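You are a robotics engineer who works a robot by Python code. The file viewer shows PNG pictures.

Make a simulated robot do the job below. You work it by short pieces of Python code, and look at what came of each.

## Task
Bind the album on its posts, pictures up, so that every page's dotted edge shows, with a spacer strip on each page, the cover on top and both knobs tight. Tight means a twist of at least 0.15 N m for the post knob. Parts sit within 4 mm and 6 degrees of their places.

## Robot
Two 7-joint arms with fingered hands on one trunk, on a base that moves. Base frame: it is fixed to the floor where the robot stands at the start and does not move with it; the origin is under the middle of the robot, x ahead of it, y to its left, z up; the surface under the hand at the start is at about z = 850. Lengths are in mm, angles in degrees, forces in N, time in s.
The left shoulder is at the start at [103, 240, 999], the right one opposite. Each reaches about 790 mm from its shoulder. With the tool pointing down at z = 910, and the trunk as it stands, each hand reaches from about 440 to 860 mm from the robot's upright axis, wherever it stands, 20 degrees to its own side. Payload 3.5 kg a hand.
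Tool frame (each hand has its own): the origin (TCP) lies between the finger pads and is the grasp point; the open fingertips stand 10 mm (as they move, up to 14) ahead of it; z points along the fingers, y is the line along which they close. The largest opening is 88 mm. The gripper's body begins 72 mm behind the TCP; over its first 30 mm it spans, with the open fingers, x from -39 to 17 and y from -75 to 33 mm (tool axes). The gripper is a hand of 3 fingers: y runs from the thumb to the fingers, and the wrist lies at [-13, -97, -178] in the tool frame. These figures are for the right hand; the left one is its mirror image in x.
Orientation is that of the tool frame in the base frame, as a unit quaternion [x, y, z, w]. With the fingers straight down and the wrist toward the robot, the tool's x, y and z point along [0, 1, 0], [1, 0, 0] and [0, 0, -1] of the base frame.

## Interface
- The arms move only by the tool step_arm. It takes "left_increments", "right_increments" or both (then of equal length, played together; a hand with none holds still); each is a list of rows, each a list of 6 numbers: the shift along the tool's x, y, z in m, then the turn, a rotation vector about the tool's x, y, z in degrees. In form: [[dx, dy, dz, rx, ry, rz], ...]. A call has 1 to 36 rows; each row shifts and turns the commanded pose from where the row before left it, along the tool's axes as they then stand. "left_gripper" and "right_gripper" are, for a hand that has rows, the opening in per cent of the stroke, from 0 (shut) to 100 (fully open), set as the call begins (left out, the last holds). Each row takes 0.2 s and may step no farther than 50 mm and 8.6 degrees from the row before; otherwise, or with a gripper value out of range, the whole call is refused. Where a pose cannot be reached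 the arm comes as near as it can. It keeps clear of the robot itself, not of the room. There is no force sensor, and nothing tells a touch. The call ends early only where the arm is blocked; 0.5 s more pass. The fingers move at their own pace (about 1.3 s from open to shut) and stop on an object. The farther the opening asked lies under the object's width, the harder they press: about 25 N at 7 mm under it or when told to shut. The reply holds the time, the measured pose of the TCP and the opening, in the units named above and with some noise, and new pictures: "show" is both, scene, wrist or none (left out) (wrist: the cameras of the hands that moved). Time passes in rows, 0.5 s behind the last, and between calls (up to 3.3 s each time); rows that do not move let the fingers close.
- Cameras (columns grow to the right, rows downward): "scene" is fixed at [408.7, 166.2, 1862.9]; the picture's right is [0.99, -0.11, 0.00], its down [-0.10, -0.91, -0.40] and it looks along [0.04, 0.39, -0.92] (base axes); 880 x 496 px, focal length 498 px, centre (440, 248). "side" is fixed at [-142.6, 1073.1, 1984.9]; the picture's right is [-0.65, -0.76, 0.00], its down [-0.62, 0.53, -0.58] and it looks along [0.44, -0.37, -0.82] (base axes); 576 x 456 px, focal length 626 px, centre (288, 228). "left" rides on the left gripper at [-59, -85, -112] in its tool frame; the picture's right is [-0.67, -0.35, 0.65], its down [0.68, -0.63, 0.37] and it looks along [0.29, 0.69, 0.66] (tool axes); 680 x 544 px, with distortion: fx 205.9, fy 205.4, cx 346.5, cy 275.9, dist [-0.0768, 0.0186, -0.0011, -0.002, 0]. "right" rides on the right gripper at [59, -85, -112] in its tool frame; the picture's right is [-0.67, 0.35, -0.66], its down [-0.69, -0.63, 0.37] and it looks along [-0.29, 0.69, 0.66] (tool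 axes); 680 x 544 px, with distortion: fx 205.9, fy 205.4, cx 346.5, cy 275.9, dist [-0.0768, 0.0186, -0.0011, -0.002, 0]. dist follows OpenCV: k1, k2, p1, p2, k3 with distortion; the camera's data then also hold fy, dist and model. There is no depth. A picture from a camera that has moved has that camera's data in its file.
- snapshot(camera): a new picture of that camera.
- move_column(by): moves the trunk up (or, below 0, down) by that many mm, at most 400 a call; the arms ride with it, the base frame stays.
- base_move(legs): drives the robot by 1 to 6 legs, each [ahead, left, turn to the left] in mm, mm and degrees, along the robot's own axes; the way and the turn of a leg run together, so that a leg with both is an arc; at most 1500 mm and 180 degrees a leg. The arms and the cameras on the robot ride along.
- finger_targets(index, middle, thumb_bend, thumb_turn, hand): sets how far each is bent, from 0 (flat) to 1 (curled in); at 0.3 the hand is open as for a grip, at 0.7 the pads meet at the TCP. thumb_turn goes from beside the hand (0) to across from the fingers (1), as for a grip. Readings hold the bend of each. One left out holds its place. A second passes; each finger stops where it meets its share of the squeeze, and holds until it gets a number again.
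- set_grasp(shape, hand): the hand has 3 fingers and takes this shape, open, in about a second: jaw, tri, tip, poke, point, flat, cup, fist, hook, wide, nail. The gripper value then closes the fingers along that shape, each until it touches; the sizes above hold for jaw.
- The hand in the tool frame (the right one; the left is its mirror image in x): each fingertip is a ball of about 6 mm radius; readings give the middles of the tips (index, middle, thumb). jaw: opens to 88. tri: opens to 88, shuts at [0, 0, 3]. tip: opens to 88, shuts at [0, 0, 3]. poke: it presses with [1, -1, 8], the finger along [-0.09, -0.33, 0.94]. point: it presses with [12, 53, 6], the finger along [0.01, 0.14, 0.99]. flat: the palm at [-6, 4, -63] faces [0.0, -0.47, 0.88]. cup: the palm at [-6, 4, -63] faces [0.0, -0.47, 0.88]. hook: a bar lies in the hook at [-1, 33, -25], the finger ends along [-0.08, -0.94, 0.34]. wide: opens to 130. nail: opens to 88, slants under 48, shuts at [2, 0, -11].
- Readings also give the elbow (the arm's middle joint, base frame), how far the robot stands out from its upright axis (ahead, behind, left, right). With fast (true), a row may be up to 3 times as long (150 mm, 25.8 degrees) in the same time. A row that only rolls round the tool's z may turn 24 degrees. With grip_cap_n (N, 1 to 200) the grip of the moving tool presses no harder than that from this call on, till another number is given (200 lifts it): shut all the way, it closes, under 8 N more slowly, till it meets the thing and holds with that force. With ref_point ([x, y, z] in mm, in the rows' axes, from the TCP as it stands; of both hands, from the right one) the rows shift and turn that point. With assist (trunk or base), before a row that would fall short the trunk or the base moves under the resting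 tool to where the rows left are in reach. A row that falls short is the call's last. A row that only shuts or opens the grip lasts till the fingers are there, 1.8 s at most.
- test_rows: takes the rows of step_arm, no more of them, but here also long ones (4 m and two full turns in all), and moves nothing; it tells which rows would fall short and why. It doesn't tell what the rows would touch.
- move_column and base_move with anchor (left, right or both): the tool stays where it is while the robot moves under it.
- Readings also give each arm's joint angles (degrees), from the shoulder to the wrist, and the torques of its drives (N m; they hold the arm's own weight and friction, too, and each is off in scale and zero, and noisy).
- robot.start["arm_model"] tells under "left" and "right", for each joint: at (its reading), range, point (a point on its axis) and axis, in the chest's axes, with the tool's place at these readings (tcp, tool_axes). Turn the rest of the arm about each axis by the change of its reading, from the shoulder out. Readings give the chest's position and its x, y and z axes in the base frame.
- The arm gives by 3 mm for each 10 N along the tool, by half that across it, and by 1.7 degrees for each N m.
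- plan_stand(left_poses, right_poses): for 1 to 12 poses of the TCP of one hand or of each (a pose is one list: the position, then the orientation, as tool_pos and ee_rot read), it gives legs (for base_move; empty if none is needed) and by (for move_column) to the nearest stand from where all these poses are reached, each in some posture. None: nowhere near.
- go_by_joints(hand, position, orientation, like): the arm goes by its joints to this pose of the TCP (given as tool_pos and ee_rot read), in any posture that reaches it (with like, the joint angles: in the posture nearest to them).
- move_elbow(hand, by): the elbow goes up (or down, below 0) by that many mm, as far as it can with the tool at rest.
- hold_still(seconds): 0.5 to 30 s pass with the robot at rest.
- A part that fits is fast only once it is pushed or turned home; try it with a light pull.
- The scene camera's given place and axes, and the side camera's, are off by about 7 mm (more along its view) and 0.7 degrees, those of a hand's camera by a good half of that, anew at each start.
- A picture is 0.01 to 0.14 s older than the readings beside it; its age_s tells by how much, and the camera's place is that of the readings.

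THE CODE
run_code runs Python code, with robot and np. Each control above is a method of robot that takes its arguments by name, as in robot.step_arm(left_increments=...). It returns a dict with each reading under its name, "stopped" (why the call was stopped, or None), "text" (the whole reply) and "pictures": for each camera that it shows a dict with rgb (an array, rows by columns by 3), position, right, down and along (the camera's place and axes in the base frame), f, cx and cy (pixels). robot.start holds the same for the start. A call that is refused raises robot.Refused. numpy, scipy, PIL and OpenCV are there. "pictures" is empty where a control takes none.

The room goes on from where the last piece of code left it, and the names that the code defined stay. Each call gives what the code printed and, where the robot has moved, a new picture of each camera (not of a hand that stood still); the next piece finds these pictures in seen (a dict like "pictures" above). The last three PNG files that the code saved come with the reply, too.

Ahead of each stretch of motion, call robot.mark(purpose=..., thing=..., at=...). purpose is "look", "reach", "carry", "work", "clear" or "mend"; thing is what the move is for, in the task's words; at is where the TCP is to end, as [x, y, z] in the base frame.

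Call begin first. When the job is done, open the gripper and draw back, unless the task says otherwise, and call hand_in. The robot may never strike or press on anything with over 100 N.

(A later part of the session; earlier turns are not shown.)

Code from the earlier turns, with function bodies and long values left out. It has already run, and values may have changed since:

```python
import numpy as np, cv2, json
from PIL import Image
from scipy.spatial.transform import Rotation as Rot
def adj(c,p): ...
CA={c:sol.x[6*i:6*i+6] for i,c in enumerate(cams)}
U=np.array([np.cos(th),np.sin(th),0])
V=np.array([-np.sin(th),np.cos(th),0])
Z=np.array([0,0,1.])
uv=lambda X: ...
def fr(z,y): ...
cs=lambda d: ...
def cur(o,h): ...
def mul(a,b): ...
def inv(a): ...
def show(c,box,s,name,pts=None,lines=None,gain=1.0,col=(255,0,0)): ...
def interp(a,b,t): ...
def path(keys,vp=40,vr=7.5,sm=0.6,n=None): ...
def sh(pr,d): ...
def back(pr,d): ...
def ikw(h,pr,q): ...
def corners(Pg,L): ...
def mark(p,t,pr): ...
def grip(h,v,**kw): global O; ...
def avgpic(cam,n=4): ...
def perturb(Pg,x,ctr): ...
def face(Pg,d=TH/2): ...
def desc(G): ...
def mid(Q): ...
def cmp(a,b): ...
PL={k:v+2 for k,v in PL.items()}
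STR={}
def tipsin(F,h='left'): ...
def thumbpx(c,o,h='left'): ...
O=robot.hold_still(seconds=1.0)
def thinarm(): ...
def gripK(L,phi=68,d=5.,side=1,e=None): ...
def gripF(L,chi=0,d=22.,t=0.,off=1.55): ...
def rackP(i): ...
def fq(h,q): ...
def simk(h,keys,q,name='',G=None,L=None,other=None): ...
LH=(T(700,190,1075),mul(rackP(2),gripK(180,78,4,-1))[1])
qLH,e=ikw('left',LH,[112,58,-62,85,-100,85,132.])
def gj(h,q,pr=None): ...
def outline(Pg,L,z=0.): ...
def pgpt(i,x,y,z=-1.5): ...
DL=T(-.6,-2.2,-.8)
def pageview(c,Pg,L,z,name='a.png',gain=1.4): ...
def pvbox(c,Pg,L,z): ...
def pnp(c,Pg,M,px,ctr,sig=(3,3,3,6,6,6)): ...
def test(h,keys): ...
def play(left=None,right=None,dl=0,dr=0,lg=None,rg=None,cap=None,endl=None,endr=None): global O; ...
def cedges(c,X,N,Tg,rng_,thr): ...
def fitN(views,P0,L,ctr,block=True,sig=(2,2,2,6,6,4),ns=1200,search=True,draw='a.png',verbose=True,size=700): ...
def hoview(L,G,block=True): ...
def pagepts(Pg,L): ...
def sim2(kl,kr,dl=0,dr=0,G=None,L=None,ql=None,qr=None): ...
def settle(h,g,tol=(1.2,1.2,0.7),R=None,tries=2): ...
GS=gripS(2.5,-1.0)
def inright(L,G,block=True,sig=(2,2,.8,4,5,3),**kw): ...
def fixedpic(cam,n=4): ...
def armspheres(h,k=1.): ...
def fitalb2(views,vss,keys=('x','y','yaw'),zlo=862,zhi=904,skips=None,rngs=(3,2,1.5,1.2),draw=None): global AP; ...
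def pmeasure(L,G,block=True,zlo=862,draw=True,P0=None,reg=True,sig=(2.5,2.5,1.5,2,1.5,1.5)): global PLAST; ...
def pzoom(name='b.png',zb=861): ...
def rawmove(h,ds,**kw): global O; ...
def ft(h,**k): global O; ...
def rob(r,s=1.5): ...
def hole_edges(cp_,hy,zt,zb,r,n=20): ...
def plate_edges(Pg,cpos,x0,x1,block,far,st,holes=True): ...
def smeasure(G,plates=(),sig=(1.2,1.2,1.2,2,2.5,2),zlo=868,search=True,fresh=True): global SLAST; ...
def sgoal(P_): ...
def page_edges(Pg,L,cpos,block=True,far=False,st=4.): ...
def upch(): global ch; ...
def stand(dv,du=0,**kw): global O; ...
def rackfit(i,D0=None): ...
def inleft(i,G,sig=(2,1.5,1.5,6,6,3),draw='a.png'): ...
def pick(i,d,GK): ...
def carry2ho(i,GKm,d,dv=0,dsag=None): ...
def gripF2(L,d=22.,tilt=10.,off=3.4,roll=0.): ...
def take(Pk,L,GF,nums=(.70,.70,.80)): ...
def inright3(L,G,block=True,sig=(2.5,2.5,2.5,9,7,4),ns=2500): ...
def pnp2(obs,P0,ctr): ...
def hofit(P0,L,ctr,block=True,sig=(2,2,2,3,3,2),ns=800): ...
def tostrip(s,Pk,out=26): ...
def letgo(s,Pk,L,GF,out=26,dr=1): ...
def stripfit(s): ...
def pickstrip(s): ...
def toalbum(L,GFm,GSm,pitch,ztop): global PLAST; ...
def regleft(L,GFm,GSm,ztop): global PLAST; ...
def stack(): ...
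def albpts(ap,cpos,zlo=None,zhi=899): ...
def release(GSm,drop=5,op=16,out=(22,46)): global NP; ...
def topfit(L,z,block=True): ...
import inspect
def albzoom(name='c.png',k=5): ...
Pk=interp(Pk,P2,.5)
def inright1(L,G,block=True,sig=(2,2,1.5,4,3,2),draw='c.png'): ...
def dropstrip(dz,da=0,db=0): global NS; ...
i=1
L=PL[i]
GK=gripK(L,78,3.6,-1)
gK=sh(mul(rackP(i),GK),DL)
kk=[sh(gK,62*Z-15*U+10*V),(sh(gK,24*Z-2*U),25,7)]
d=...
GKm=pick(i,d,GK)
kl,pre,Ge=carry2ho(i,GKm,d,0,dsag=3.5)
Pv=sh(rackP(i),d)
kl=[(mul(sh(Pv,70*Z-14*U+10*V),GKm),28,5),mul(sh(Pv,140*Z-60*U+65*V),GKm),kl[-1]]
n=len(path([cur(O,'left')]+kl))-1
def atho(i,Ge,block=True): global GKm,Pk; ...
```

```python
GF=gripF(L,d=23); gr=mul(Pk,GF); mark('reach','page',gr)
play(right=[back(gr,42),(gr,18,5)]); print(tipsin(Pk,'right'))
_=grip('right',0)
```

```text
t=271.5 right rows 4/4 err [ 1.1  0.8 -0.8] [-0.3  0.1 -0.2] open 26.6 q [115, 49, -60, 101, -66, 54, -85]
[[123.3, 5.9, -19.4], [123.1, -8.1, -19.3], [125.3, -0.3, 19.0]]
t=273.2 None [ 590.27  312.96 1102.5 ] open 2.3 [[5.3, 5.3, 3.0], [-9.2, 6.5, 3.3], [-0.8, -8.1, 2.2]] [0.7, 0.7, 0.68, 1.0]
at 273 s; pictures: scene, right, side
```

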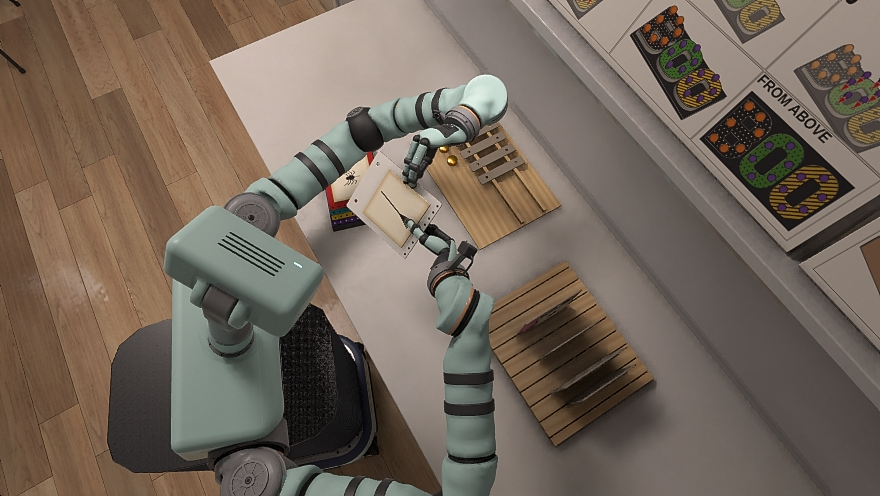

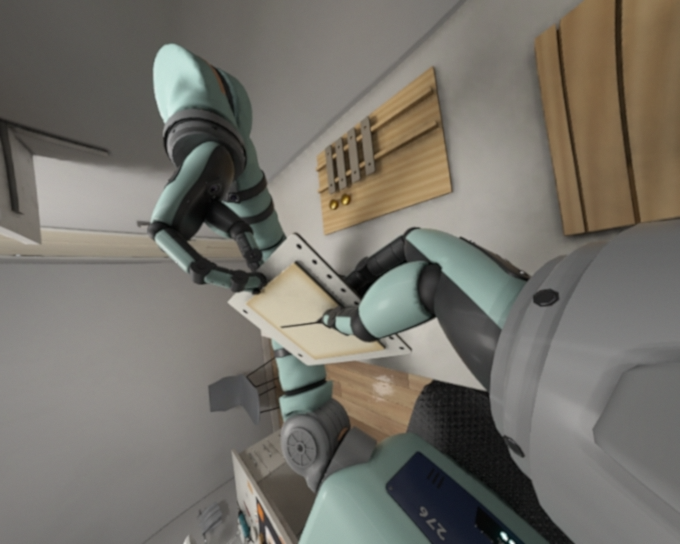

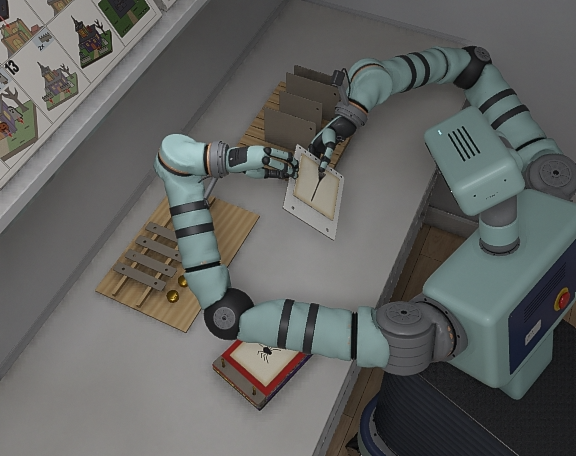

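```python
s=5
letgo(s,Pk,L,GF)
GFm=inright3(L,GF,sig=(2,2,1.5,6,5,3)); G1=inright1(L,GFm)
```

```text
gap [-5, -6, 10, 29, 46, 63, 82, 102, 121, 141, 154, 155, 156, 157, 158, 159, 158, 157, 157]
err 0 margins 26 22 J4min 53 [91, 66, -51, 53, -97, 100, 85] m51 [108, 73, -61, 122, -62, 54, -66] m22
left every row is in reach
t=275.6 None [ 618.42  370.01 1137.4 ] open 29.5 [[-5.5, 19.7, 2.7], [8.8, 19.7, 2.9], [-0.3, -19.8, 1.4]] [0.58, 0.58, 0.57, 1.0]
t=279.4 left rows 17/17 err [1.5 0.5 0.1] [-0.2  0.2  0.3] open 29.5 q [92, 67, -52, 54, -96, 99, 85]
t=279.4 right rows 7/17 err [1.7 1.  0.8] [ 0.2 -0.2  0.2] open 0.4 q [107, 73, -60, 122, -62, 54, -66]
[[4.3, 3.3, 2.0], [-12.3, 4.9, 2.6], [-2.7, -7.8, 1.7]]
  search [345, 345, 340, 335, 335] [ 1.2 -5.1  2.3  3.9 -0.8 -0.7]
  page 0:15/+0.30 1:36/+0.02 2:25/+0.06 3:13/+0.25 6:12/+0.41 9:1/+0.01 10:17/+0.50 11:20/-0.05 12:23/+0.11 13:9/+0.84
  page 1:21/+0.16 2:28/+0.47 4:13/-0.20 5:15/+0.26 6:36/-0.17 9:20/+0.24 10:19/-0.21 11:24/+0.68 12:22/+0.72 13:17/+0.25
  page 1:36/+0.14 3:23/+0.65 4:14/+0.40 5:14/+0.38 6:36/+0.23 8:28/+0.52 10:24/-0.16 11:24/+0.02 12:23/-0.43 13:18/+0.67
 in right pos [125.2   4.3  -1.2] z_tool [-1.   -0.    0.02] y_tool [-0.02 -0.06 -1.  ] [[123.2, 8.4, -4.8], [122.6, -8.3, -5.3], [123.7, 2.1, 6.7]]
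  search [153, 153, 153, 153, 152] [-1.7 -1.4 -0.8  0.   0.2 -0.2]
  page 0:36/-0.15 1:36/-0.03 2:25/-0.04 3:13/-0.09 6:36/+0.08 10:24/+0.60 11:20/+0.15 12:23/+0.04 13:9/+0.63
 in right pos [125.9   6.   -0.9] z_tool [-1.   -0.01  0.02] y_tool [-0.02 -0.07 -1.  ] [[123.8, 10.0, -4.4], [123.3, -6.7, -4.9], [124.3, 3.8, 7.1]]
at 279 s; pictures: scene, right, left, side, a.png, c.png
```

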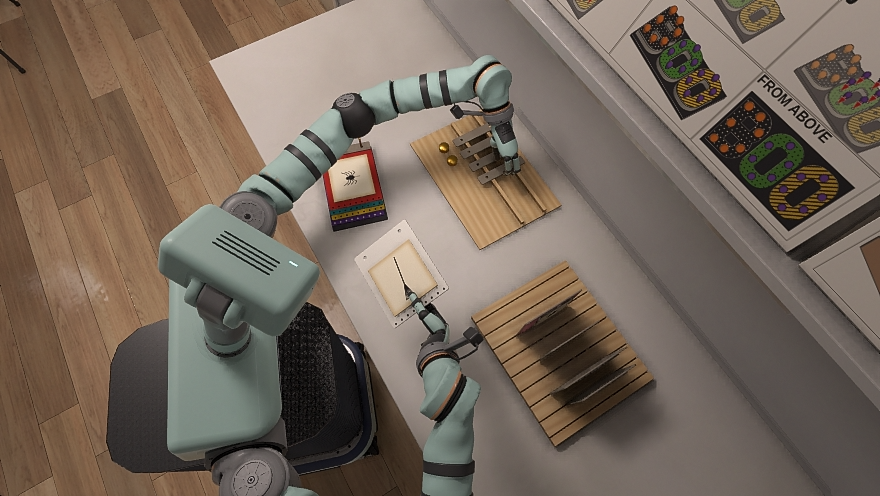

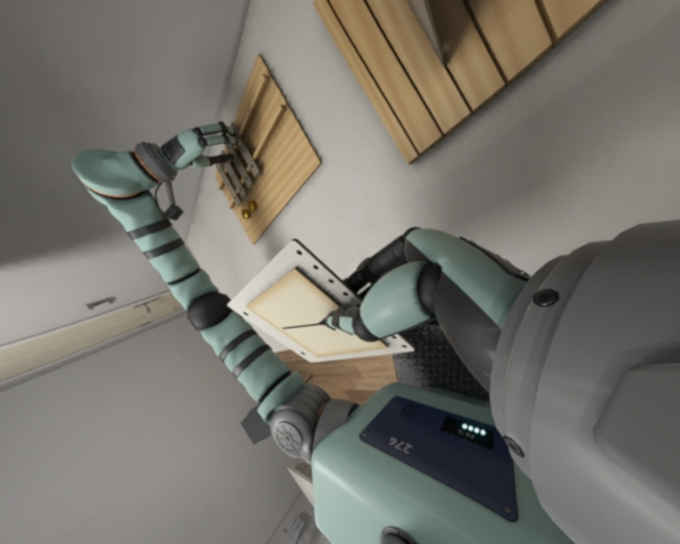

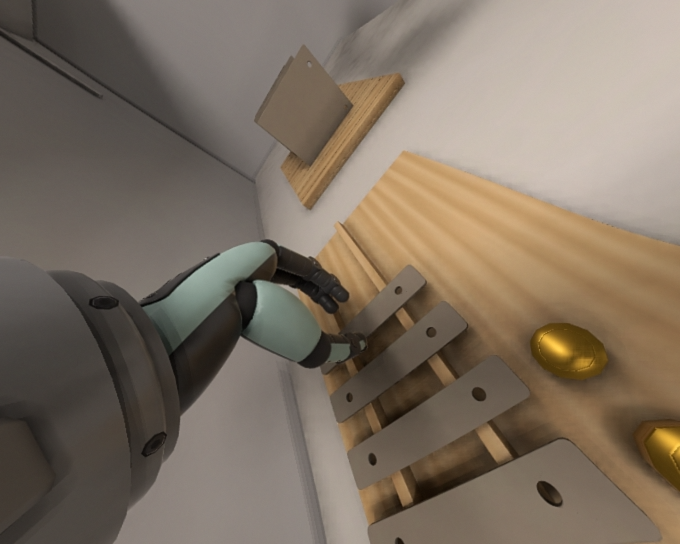

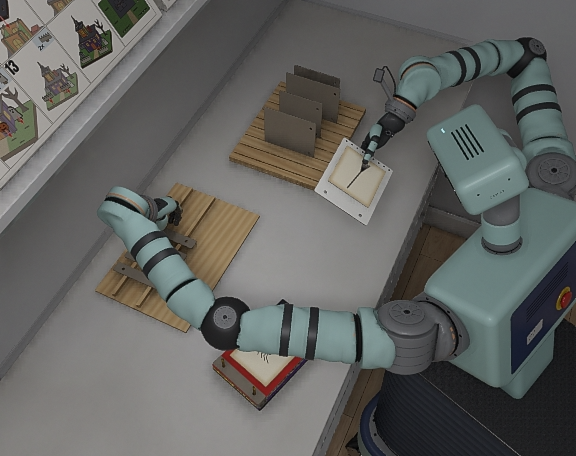

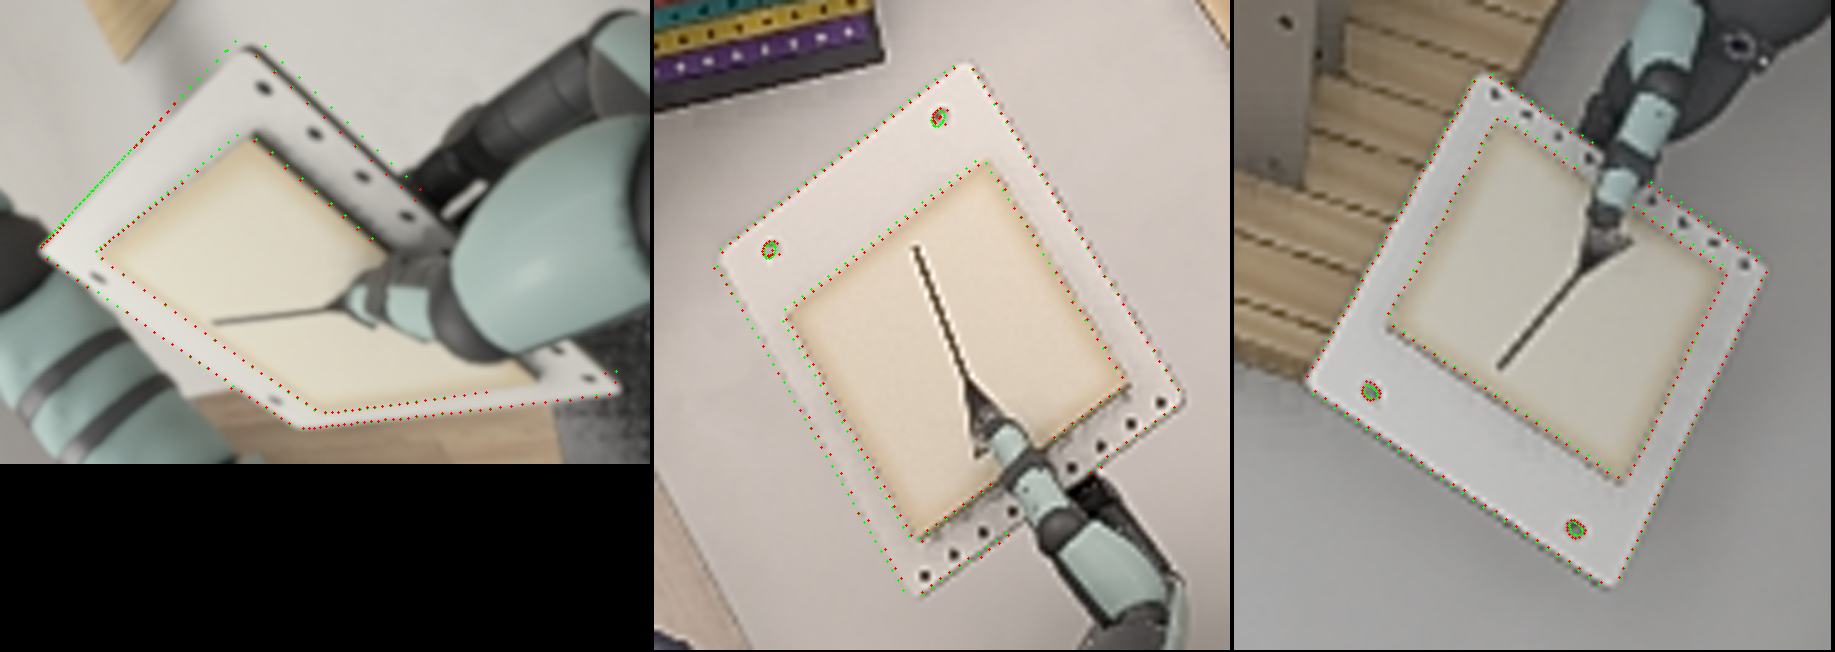

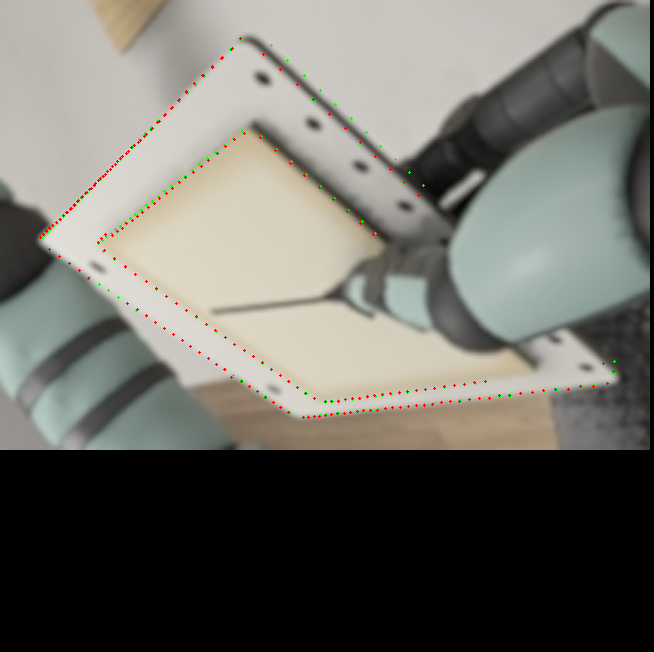

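```python
KV=[adj(avgpic('left',8),CA['left'])]
GSm=pickstrip(s)
G2=inright1(L,G1,draw=None); print(cmp(G1,G2),O['right_fingertips'])
KV.append(adj(avgpic('left',8),CA['left']))
Image.fromarray(np.concatenate([show(c,(500,290,680,510),4,None,gain=1.3) for c in KV],1)).save('b.png')
```

```text
strip 5 (array([ 4.53,  0.71, -5.3 ]), array([0.18, 0.65, 0.08]))
  strip 4 (array([ 1.14,  0.92, -1.35]), array([-0.11,  0.32, -0.21]))
t=280.6 left rows 4/4 err [-1.   0.4  1.5] [-0.1  0.2 -0.2] open 29.5 q [88, 67, -51, 57, -95, 96, 88]
t=281.1 None moved [ 1.45 -2.33 -1.  ] at [877.49 425.86 870.3 ] open 29.5 [[-5.5, 19.7, 2.7], [8.8, 19.7, 2.9], [-0.3, -19.8, 1.4]]
[[33.6, -6.9, -2.5], [33.6, 7.4, -2.1], [-5.9, -1.9, -1.0]]
t=282.3 None [877.49 425.86 870.5 ] open 19.9 [[-5.6, 14.0, 1.7], [9.4, 14.3, 2.0], [-0.4, -11.9, 1.2]] [0.63, 0.63, 0.62, 1.0]
t=283.6 left rows 4/4 err [-0.   1.6 -2.4] [0. 0. 0.] open 0.0 q [90, 67, -52, 56, -95, 97, 87]
  search [47, 46, 46, 46, 46] [ 1.3  0.4  1.2  2.3 -0.5  3.7]
  page 1:9/+0.10 2:19/-0.09 3:27/+0.00 5:12/-0.14 7:9/-0.21 8:7/-0.06
pos [11.  -2.4 -1.7] z_tool [-0.03 -0.03 -1.  ] y_tool [ 1.   -0.07 -0.03] [[14.5, -8.0, -4.5], [16.2, 5.8, -5.5], [4.1, -1.4, -3.7]]
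  search [153, 153, 153, 153, 153] [-0.2  1.  -0.2 -4.  -2.   1.8]
  page 0:36/+0.03 1:36/-0.01 2:28/-0.01 3:14/-0.03 9:2/+0.04 10:24/-0.42 11:23/+0.08 12:23/-0.03 13:9/+0.64
 in right pos [126.    5.1  -0.5] z_tool [-1.    0.02  0.05] y_tool [-0.05  0.   -1.  ] [[123.9, 9.4, -3.7], [123.5, -6.0, -4.7], [124.8, 3.0, 7.3]]
(array([-0.93, -0.27, -0.13]), array([ 1.96,  1.61, -4.03])) [[4.3, 3.3, 2.0], [-11.1, 4.3, 2.1], [-2.1, -7.8, 1.6]]
at 284 s; pictures: scene, left, side, a.png, b.png
```

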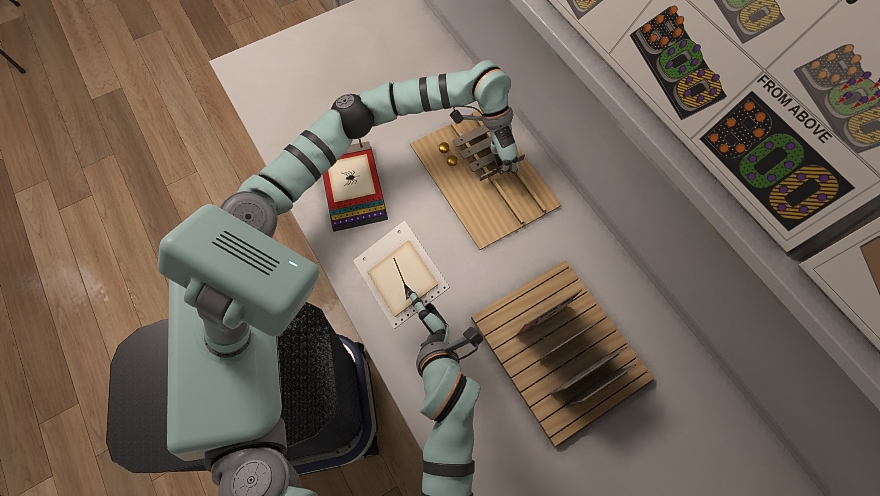

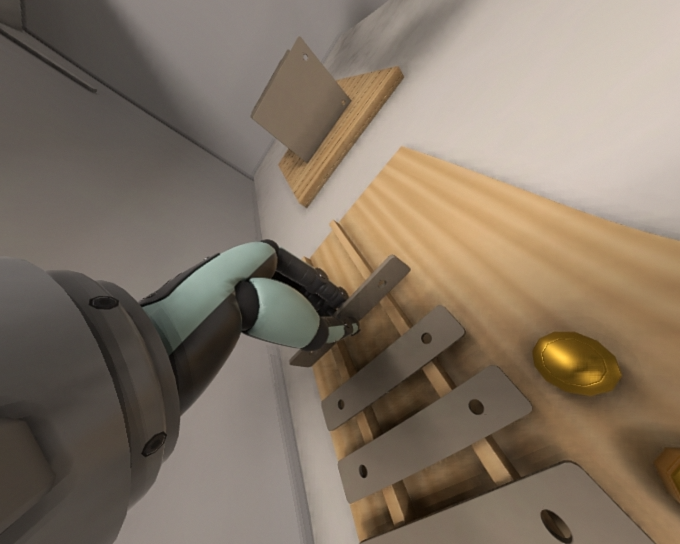

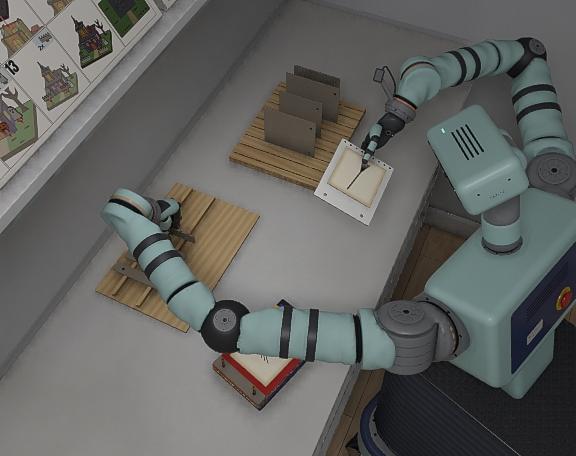

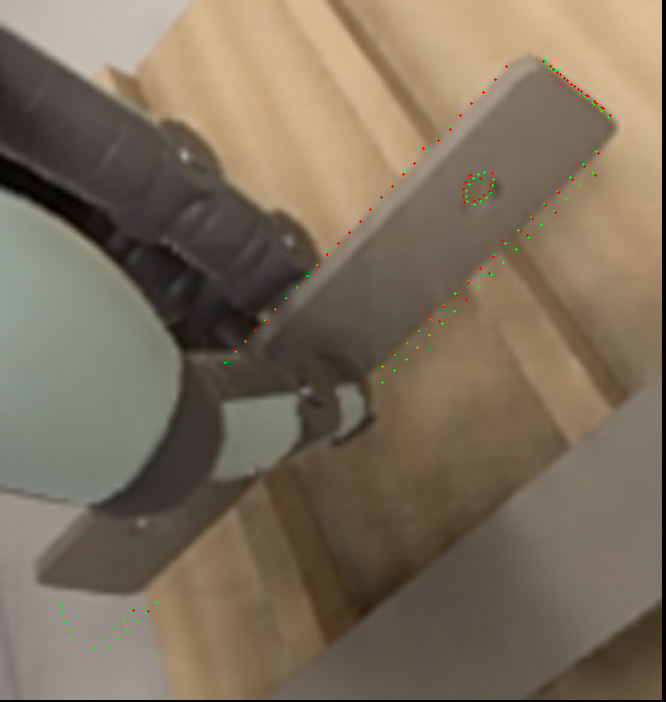

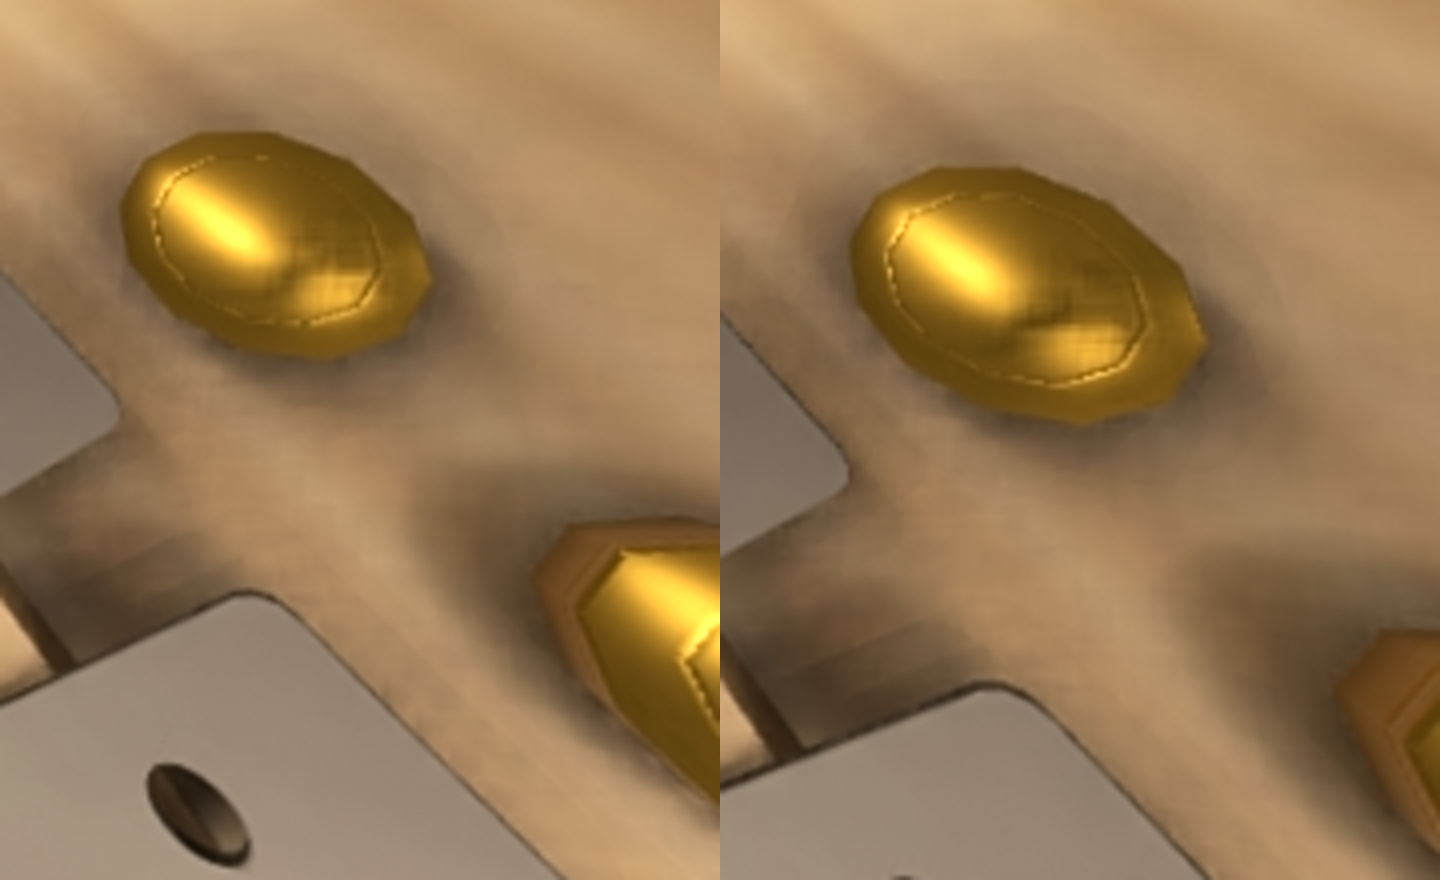

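```python
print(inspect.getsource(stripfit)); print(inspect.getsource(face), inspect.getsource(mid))
tp=cur(O,'left'); cL=adj(avgpic('left',6),CA['left']); print(O['left_fingertips'])
res=[]
for ang in(70,85,100):
  for rl in(0,-10,10):
    c_,s_=cs(ang)
    # strip (mid frame) in tool: e1 = width direction (was +y_tool), tipped so that its finger-side edge went up
    G0=mul(inv(mid(mul(tp,inv(GS)))),tp); P0=mid(mul(tp,inv(GS)))
    Pn=perturb(P0,np.array([0,0,0,rl*0,-ang,0.]),np.array([12,0,0.])); Pn=perturb(Pn,np.array([0,0,0,0,0,rl*1.]),np.array([12,0,0.]))
    Q=fitN([(cL,thumbpx(None,O),1.)]+[(fixedpic(k),armspheres('left'),1.) for k in('scene','side')],Pn,'strip',(12,0,0),False,sig=(4,3,2,6,10,6),ns=2500,draw=None)
    res.append(Q); print(ang,rl,desc(mul(inv(Q),tp)))
```

```text
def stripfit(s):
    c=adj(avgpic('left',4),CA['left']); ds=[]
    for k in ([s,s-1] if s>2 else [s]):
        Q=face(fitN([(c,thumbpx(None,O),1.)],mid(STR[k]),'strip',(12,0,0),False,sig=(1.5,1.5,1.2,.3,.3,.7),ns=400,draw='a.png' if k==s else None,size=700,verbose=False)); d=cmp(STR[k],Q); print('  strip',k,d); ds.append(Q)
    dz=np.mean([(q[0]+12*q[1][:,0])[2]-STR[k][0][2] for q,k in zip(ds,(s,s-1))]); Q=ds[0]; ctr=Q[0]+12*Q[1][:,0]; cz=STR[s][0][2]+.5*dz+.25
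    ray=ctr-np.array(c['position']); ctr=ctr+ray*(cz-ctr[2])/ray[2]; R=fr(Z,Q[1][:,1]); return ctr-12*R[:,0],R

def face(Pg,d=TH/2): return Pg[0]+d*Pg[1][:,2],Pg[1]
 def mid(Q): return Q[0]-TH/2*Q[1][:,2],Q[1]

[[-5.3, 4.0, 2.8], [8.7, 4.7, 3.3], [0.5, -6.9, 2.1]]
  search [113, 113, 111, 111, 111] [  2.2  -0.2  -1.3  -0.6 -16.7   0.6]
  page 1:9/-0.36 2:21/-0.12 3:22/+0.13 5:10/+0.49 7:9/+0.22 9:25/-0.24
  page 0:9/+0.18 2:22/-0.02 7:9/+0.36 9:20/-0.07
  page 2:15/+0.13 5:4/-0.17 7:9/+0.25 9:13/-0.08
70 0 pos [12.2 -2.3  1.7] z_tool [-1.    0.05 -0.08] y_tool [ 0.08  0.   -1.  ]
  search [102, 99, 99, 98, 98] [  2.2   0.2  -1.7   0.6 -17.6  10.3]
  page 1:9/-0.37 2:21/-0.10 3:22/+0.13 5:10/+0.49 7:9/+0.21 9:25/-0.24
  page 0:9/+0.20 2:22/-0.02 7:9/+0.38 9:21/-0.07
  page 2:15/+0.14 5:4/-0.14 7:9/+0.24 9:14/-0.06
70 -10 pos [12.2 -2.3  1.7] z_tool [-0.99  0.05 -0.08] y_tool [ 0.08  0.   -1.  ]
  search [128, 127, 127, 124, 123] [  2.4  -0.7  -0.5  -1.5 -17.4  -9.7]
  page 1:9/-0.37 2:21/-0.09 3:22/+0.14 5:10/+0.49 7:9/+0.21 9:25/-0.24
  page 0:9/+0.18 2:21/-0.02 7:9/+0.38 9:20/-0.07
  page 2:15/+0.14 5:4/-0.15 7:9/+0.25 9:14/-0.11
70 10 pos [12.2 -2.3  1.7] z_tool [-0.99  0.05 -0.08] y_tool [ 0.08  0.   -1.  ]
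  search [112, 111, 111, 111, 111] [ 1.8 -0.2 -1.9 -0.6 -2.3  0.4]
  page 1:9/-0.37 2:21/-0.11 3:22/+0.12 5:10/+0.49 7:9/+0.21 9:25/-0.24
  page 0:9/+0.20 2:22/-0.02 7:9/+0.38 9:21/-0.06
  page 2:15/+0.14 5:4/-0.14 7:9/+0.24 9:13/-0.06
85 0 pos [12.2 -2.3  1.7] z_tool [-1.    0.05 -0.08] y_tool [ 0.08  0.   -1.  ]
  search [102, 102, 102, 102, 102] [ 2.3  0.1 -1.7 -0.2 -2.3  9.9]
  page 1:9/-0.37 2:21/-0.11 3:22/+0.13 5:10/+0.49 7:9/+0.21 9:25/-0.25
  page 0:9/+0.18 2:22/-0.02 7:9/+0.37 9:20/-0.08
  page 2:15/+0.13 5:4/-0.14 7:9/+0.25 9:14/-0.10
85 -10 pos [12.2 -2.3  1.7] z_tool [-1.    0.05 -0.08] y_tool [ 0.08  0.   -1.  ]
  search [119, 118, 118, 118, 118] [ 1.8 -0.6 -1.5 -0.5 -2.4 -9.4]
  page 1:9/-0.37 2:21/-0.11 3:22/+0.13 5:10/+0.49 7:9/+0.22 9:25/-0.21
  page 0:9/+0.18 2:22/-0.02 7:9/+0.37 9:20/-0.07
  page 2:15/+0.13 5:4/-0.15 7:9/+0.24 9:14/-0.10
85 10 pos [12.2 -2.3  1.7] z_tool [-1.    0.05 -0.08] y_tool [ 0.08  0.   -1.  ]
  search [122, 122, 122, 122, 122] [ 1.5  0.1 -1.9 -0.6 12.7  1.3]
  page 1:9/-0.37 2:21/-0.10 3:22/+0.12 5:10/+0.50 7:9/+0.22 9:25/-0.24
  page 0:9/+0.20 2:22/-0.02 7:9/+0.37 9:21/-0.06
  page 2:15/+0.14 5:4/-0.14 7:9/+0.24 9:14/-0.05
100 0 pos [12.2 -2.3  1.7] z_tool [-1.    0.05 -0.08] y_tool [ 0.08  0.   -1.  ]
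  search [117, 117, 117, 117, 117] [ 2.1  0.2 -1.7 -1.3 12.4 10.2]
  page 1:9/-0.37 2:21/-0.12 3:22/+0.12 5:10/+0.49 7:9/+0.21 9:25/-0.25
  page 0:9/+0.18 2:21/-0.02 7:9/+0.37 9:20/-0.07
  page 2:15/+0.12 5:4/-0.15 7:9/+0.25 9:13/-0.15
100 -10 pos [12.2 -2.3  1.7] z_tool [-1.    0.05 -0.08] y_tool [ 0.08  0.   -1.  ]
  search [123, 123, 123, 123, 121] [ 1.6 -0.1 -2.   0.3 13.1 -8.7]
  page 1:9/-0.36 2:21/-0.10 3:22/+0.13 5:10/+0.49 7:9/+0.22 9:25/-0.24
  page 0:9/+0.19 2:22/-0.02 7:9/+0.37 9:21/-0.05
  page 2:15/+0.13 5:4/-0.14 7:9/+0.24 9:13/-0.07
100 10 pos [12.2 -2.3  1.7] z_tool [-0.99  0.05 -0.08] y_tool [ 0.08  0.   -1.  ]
at 284 s; pictures: none, as the robot has not moved
```

```python
Qv=res[3]; Gv=mul(inv(Qv),tp); print([uv(Qv[0]+Qv[1]@np.array(p)).round(1).tolist() for p in[(0,-60,0),(0,60,0),(24,-60,0),(24,60,0)]])
print({k:(uv(STR[k][0]+12*STR[k][1][:,0]).round(1).tolist()) for k in STR}, uv(STR[5][1][:,0]))
F=sh(mid(STR[5]),-10*V)
def tipped(F,phi,dz=0): 
    piv=F[0]-1.5*F[1][:,2]; R=F[1]@Rot.from_euler('y',-phi,degrees=True).as_matrix(); return piv+1.5*R[:,2]+dz*Z,R
g1=mul(tipped(F,50,6),Gv); g2=mul(tipped(F,50,.3),Gv); print(uv(g2[0]),uv(g2[1][:,2]),uv(g2[1][:,1]))
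test('left',[(g1,20,6),(g2,5,3)]); simk('left',[(g1,20,6),(g2,5,3)]) if False else None
q,e=ikw('left',g2,O['left_joint angles']); print(fq('left',q),e)
```

```text
[[819.6, 427.9, 872.3], [939.6, 425.4, 871.3], [819.8, 426.0, 896.2], [939.7, 423.5, 895.2]]
{1: [883.7, 589.3, 871.5], 2: [885.2, 546.8, 871.6], 3: [882.0, 509.5, 871.5], 4: [881.1, 469.5, 871.5], 5: [880.5, 429.5, 871.4], 6: [879.5, 389.7, 871.6], 7: [878.8, 349.8, 871.4], 8: [878.0, 309.5, 871.3]} [-0.02 -1.   -0.  ]
[878.42 426.22 880.08] [ 0.06  0.58 -0.81] [-0.02 -0.81 -0.58]
left every row is in reach
[108, 55, -77, 48, -120, 112, 87] m44 0.1794350668854964
at 284 s; pictures: scene, side
```

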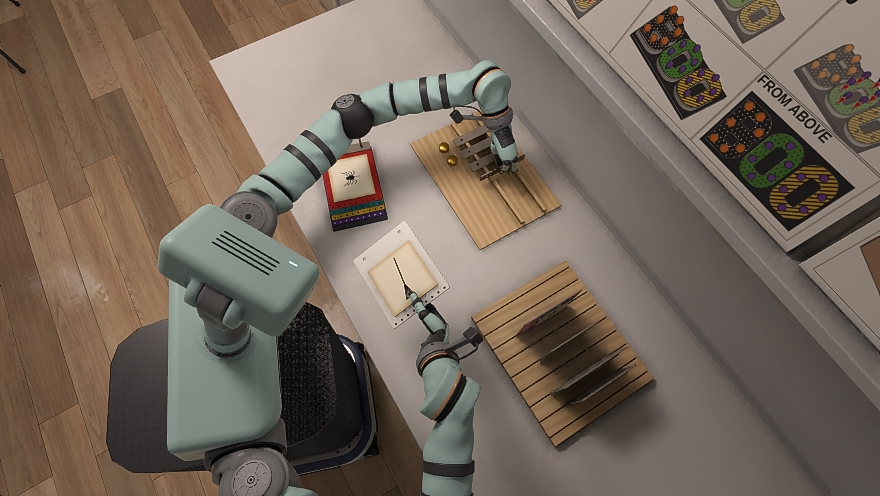

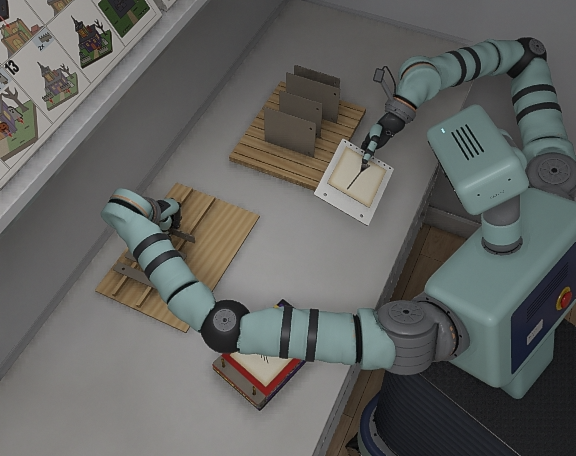

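```python
mark('mend','spacer strip',g2)
play(left=[(mul(tipped(F,58,4),Gv),20,6),(g2,5,4)])
tp=cur(O,'left'); Qv=mul(tp,inv(Gv)); print([uv(Qv[0]+Qv[1]@np.array(p)).round(1).tolist() for p in[(0,-60,-1.5),(0,60,-1.5)]])
_=grip('left',44)
def stripfit2(Q0,draw='a.png',sig=(2.5,2,.6,1.5,.5,1.2)):
    c=adj(avgpic('left',4),CA['left']); sF=armspheres('left')
    Q=face(fitN([(c,thumbpx(None,O),1.)]+[(fixedpic(k),thinarm(),1.) for k in('scene','side')],mid(Q0),'strip',(12,0,0),False,sig=sig,ns=1200,draw=draw)); print(' strip',uv(Q[0]+12*Q[1][:,0]).round(1),cmp(Q0,Q)); return Q
Qs=stripfit2(face(F))
```

```text
t=286.2 left rows 8/8 err [ 1.3 -0.7  2. ] [ 0.1 -0.2 -0. ] open 0.0 q [108, 55, -77, 49, -120, 112, 88]
[[822.1, 432.1, 871.0], [942.0, 429.5, 870.4]]
t=288.0 None [879.74 425.47 882.2 ] open 36.3 [[-4.9, 25.2, 4.1], [8.6, 24.8, 4.0], [0.7, -26.4, 2.8]] [0.52, 0.52, 0.53, 1.0]
  search [157, 157, 157, 157, 156] [-5.2  1.6  0.3  0.7  0.2  0.2]
  page 1:9/-0.21 2:27/-0.04 3:33/+0.06 5:13/-0.25 7:9/-0.01
  page 2:27/+0.42 5:14/+0.45 7:9/-0.15 9:26/+0.07
  page 0:9/+0.48 3:9/-0.04 4:16/+0.24 8:20/+0.67
 strip [881.8 424.8 871. ] (array([-5.29,  1.14, -0.44]), array([ 1.77, -0.3 ,  0.26]))
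at 288 s; pictures: scene, left, side, a.png
```

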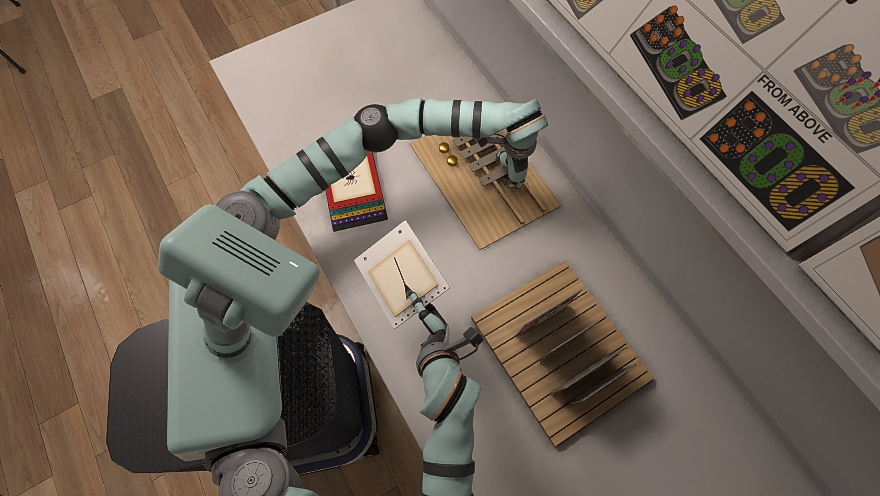

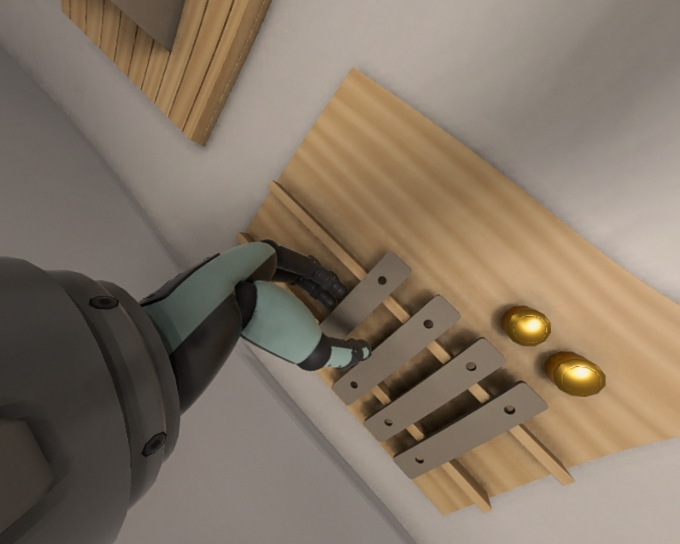

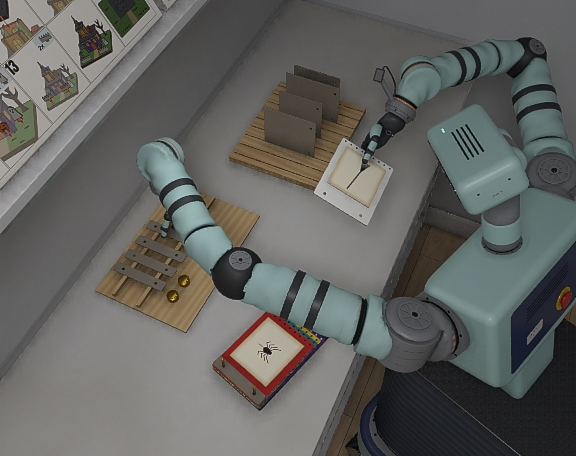

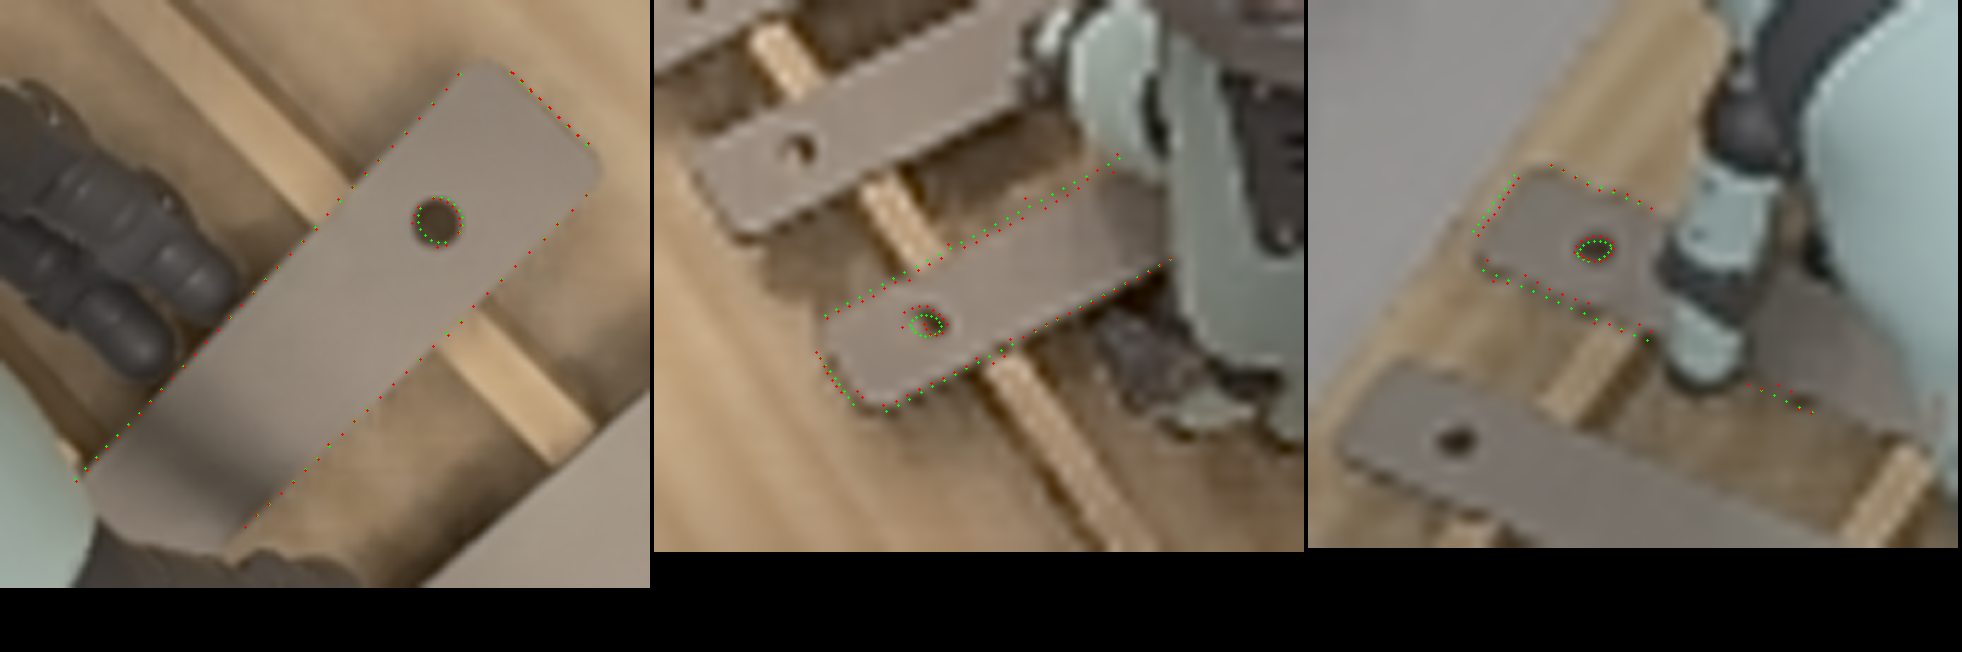

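```python
ctr=Qs[0]+12*Qs[1][:,0]; ctr[2]=871.5; R_=fr(Z,Qs[1][:,1]); Qs=(ctr-12*R_[:,0],R_); STR[5]=Qs
gs=sh(mul(Qs,GS),-1.2*V); mark('mend','spacer strip',gs)
a=cur(O,'left'); kk=[(sh(interp(a,gs,.5),1.5*Z),20,7),(sh(gs,-.3*Z),10,6)]
if test('left',kk):
    play(left=kk); print(tipsin(Qs))
    Q2=stripfit2(Qs,sig=(1.2,1.2,.6,.5,.5,.7)); print(tipsin(Q2))
```

```text
left every row is in reach
t=289.9 left rows 7/7 err [-1.6  0.7 -1.4] [0.1 0.1 0.4] open 36.3 q [89, 66, -52, 55, -95, 96, 87]
[[37.7, -8.6, -5.7], [37.4, 4.9, -5.0], [-13.9, -2.7, -4.0]]
  search [154, 154, 154, 154, 154] [ 0.1  0.6 -0.   0.2 -0.   1. ]
  page 1:9/-0.34 2:23/-0.11 3:30/-0.01 5:14/+0.05 7:9/+0.07 8:18/+0.14
  page 0:2/+0.33 2:23/+0.29 5:16/+0.46 7:9/-0.25 9:29/+0.28
  page 3:25/-0.02 5:14/+0.14 7:8/+0.81 8:11/+0.71
 strip [881.5 424.5 870.6] (array([ 0.3 , -0.36, -0.94]), array([ 0.13, -0.45,  0.25]))
[[37.3, -8.4, -5.0], [37.0, 5.1, -4.3], [-14.2, -2.3, -2.9]]
at 290 s; pictures: scene, left, side, a.png
```

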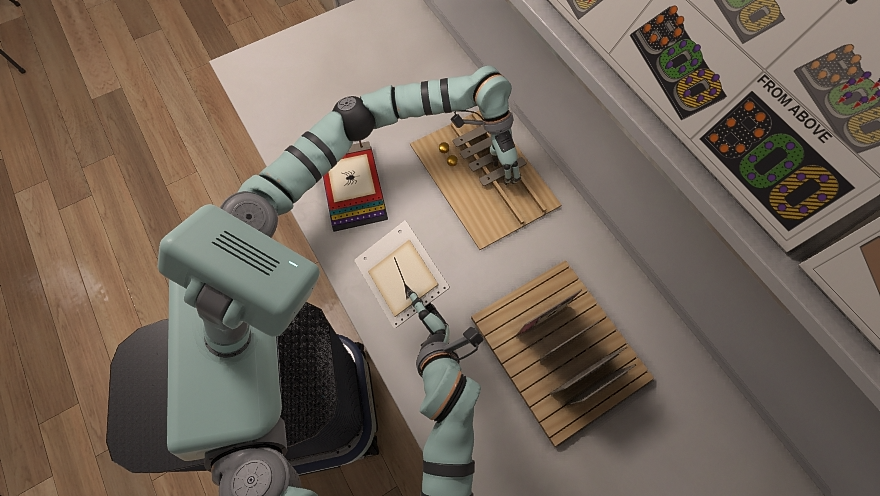

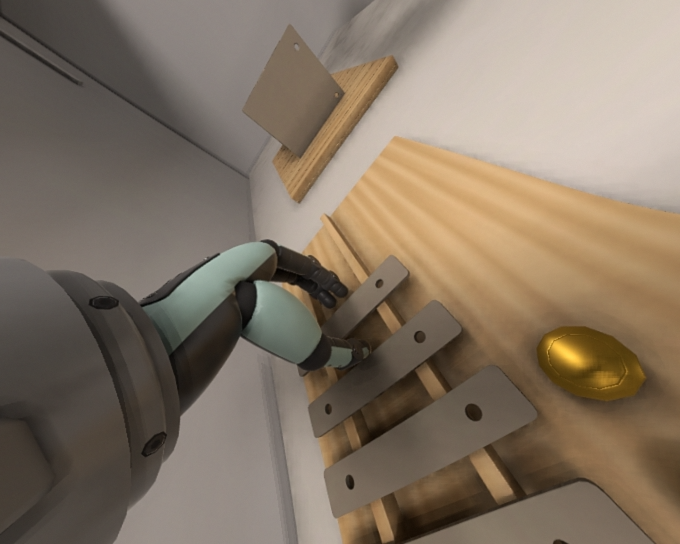

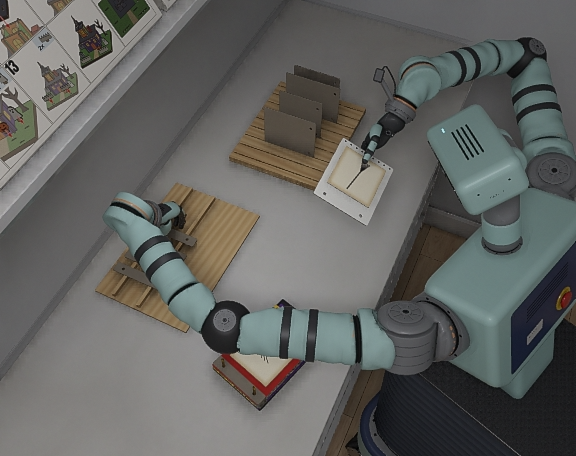

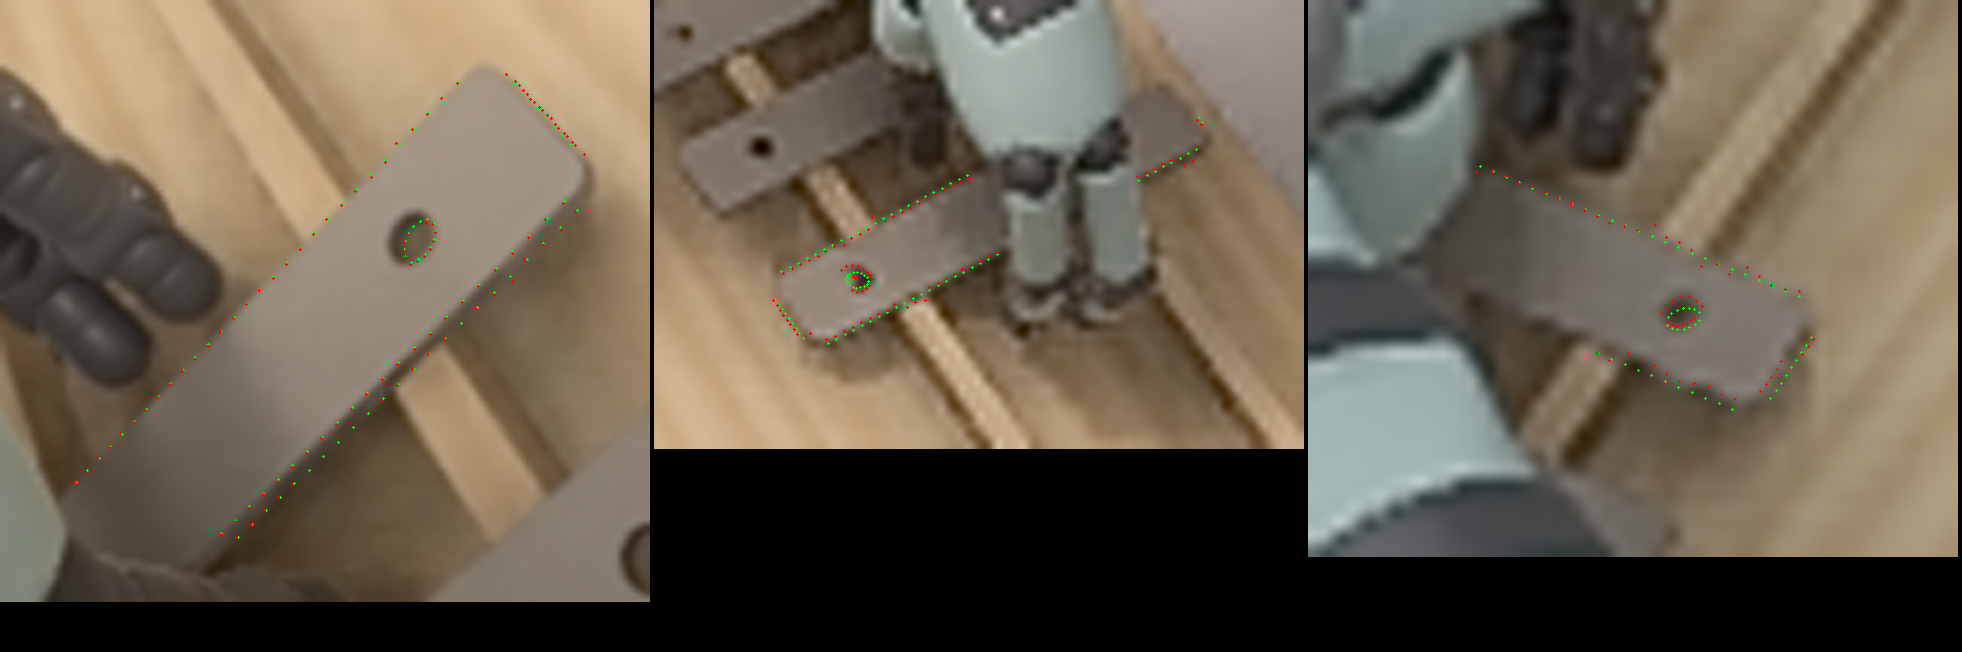

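```python
a=cur(O,'left'); print(uv(a[0]))
tgt=mul(Qs,GS)[0]; tgt[2]=872.1; dd=tgt-a[0]; print(uv(dd))
rawmove('left',[dd],left_gripper=33); print(uv(cur(O,'left')[0]),tipsin(Qs))
Q2=stripfit2(Qs,sig=(1.2,1.2,.6,.5,.5,.7)); print(tipsin(Q2))
```

```text
[878.11 424.35 870.2 ]
[1.57 0.48 1.9 ]
t=291.2 None moved [-0.2  2.7  1.8]
[880.72 423.8  872.  ] [[32.8, -6.4, -1.9], [32.9, 8.0, -2.9], [-7.9, -0.8, -2.0]]
  search [138, 138, 138, 138, 137] [-0.2  0.4 -1.   0.4 -0.2  0.8]
  page 1:9/-0.26 2:14/-0.37 3:18/+0.20 5:11/+0.14 7:9/+0.07 8:21/+0.07
  page 2:24/+0.25 5:14/+0.45 7:9/-0.26 9:28/+0.28
  page 3:26/+0.12 5:14/+0.13 7:8/+0.78 8:9/+0.64
 strip [881.5 424.3 870.9] (array([ 0.46, -0.37, -0.71]), array([ 0.39, -0.72,  0.24]))
[[32.3, -6.2, -1.6], [32.4, 8.2, -2.7], [-8.4, -0.4, -1.2]]
at 291 s; pictures: scene, left, side, a.png
```

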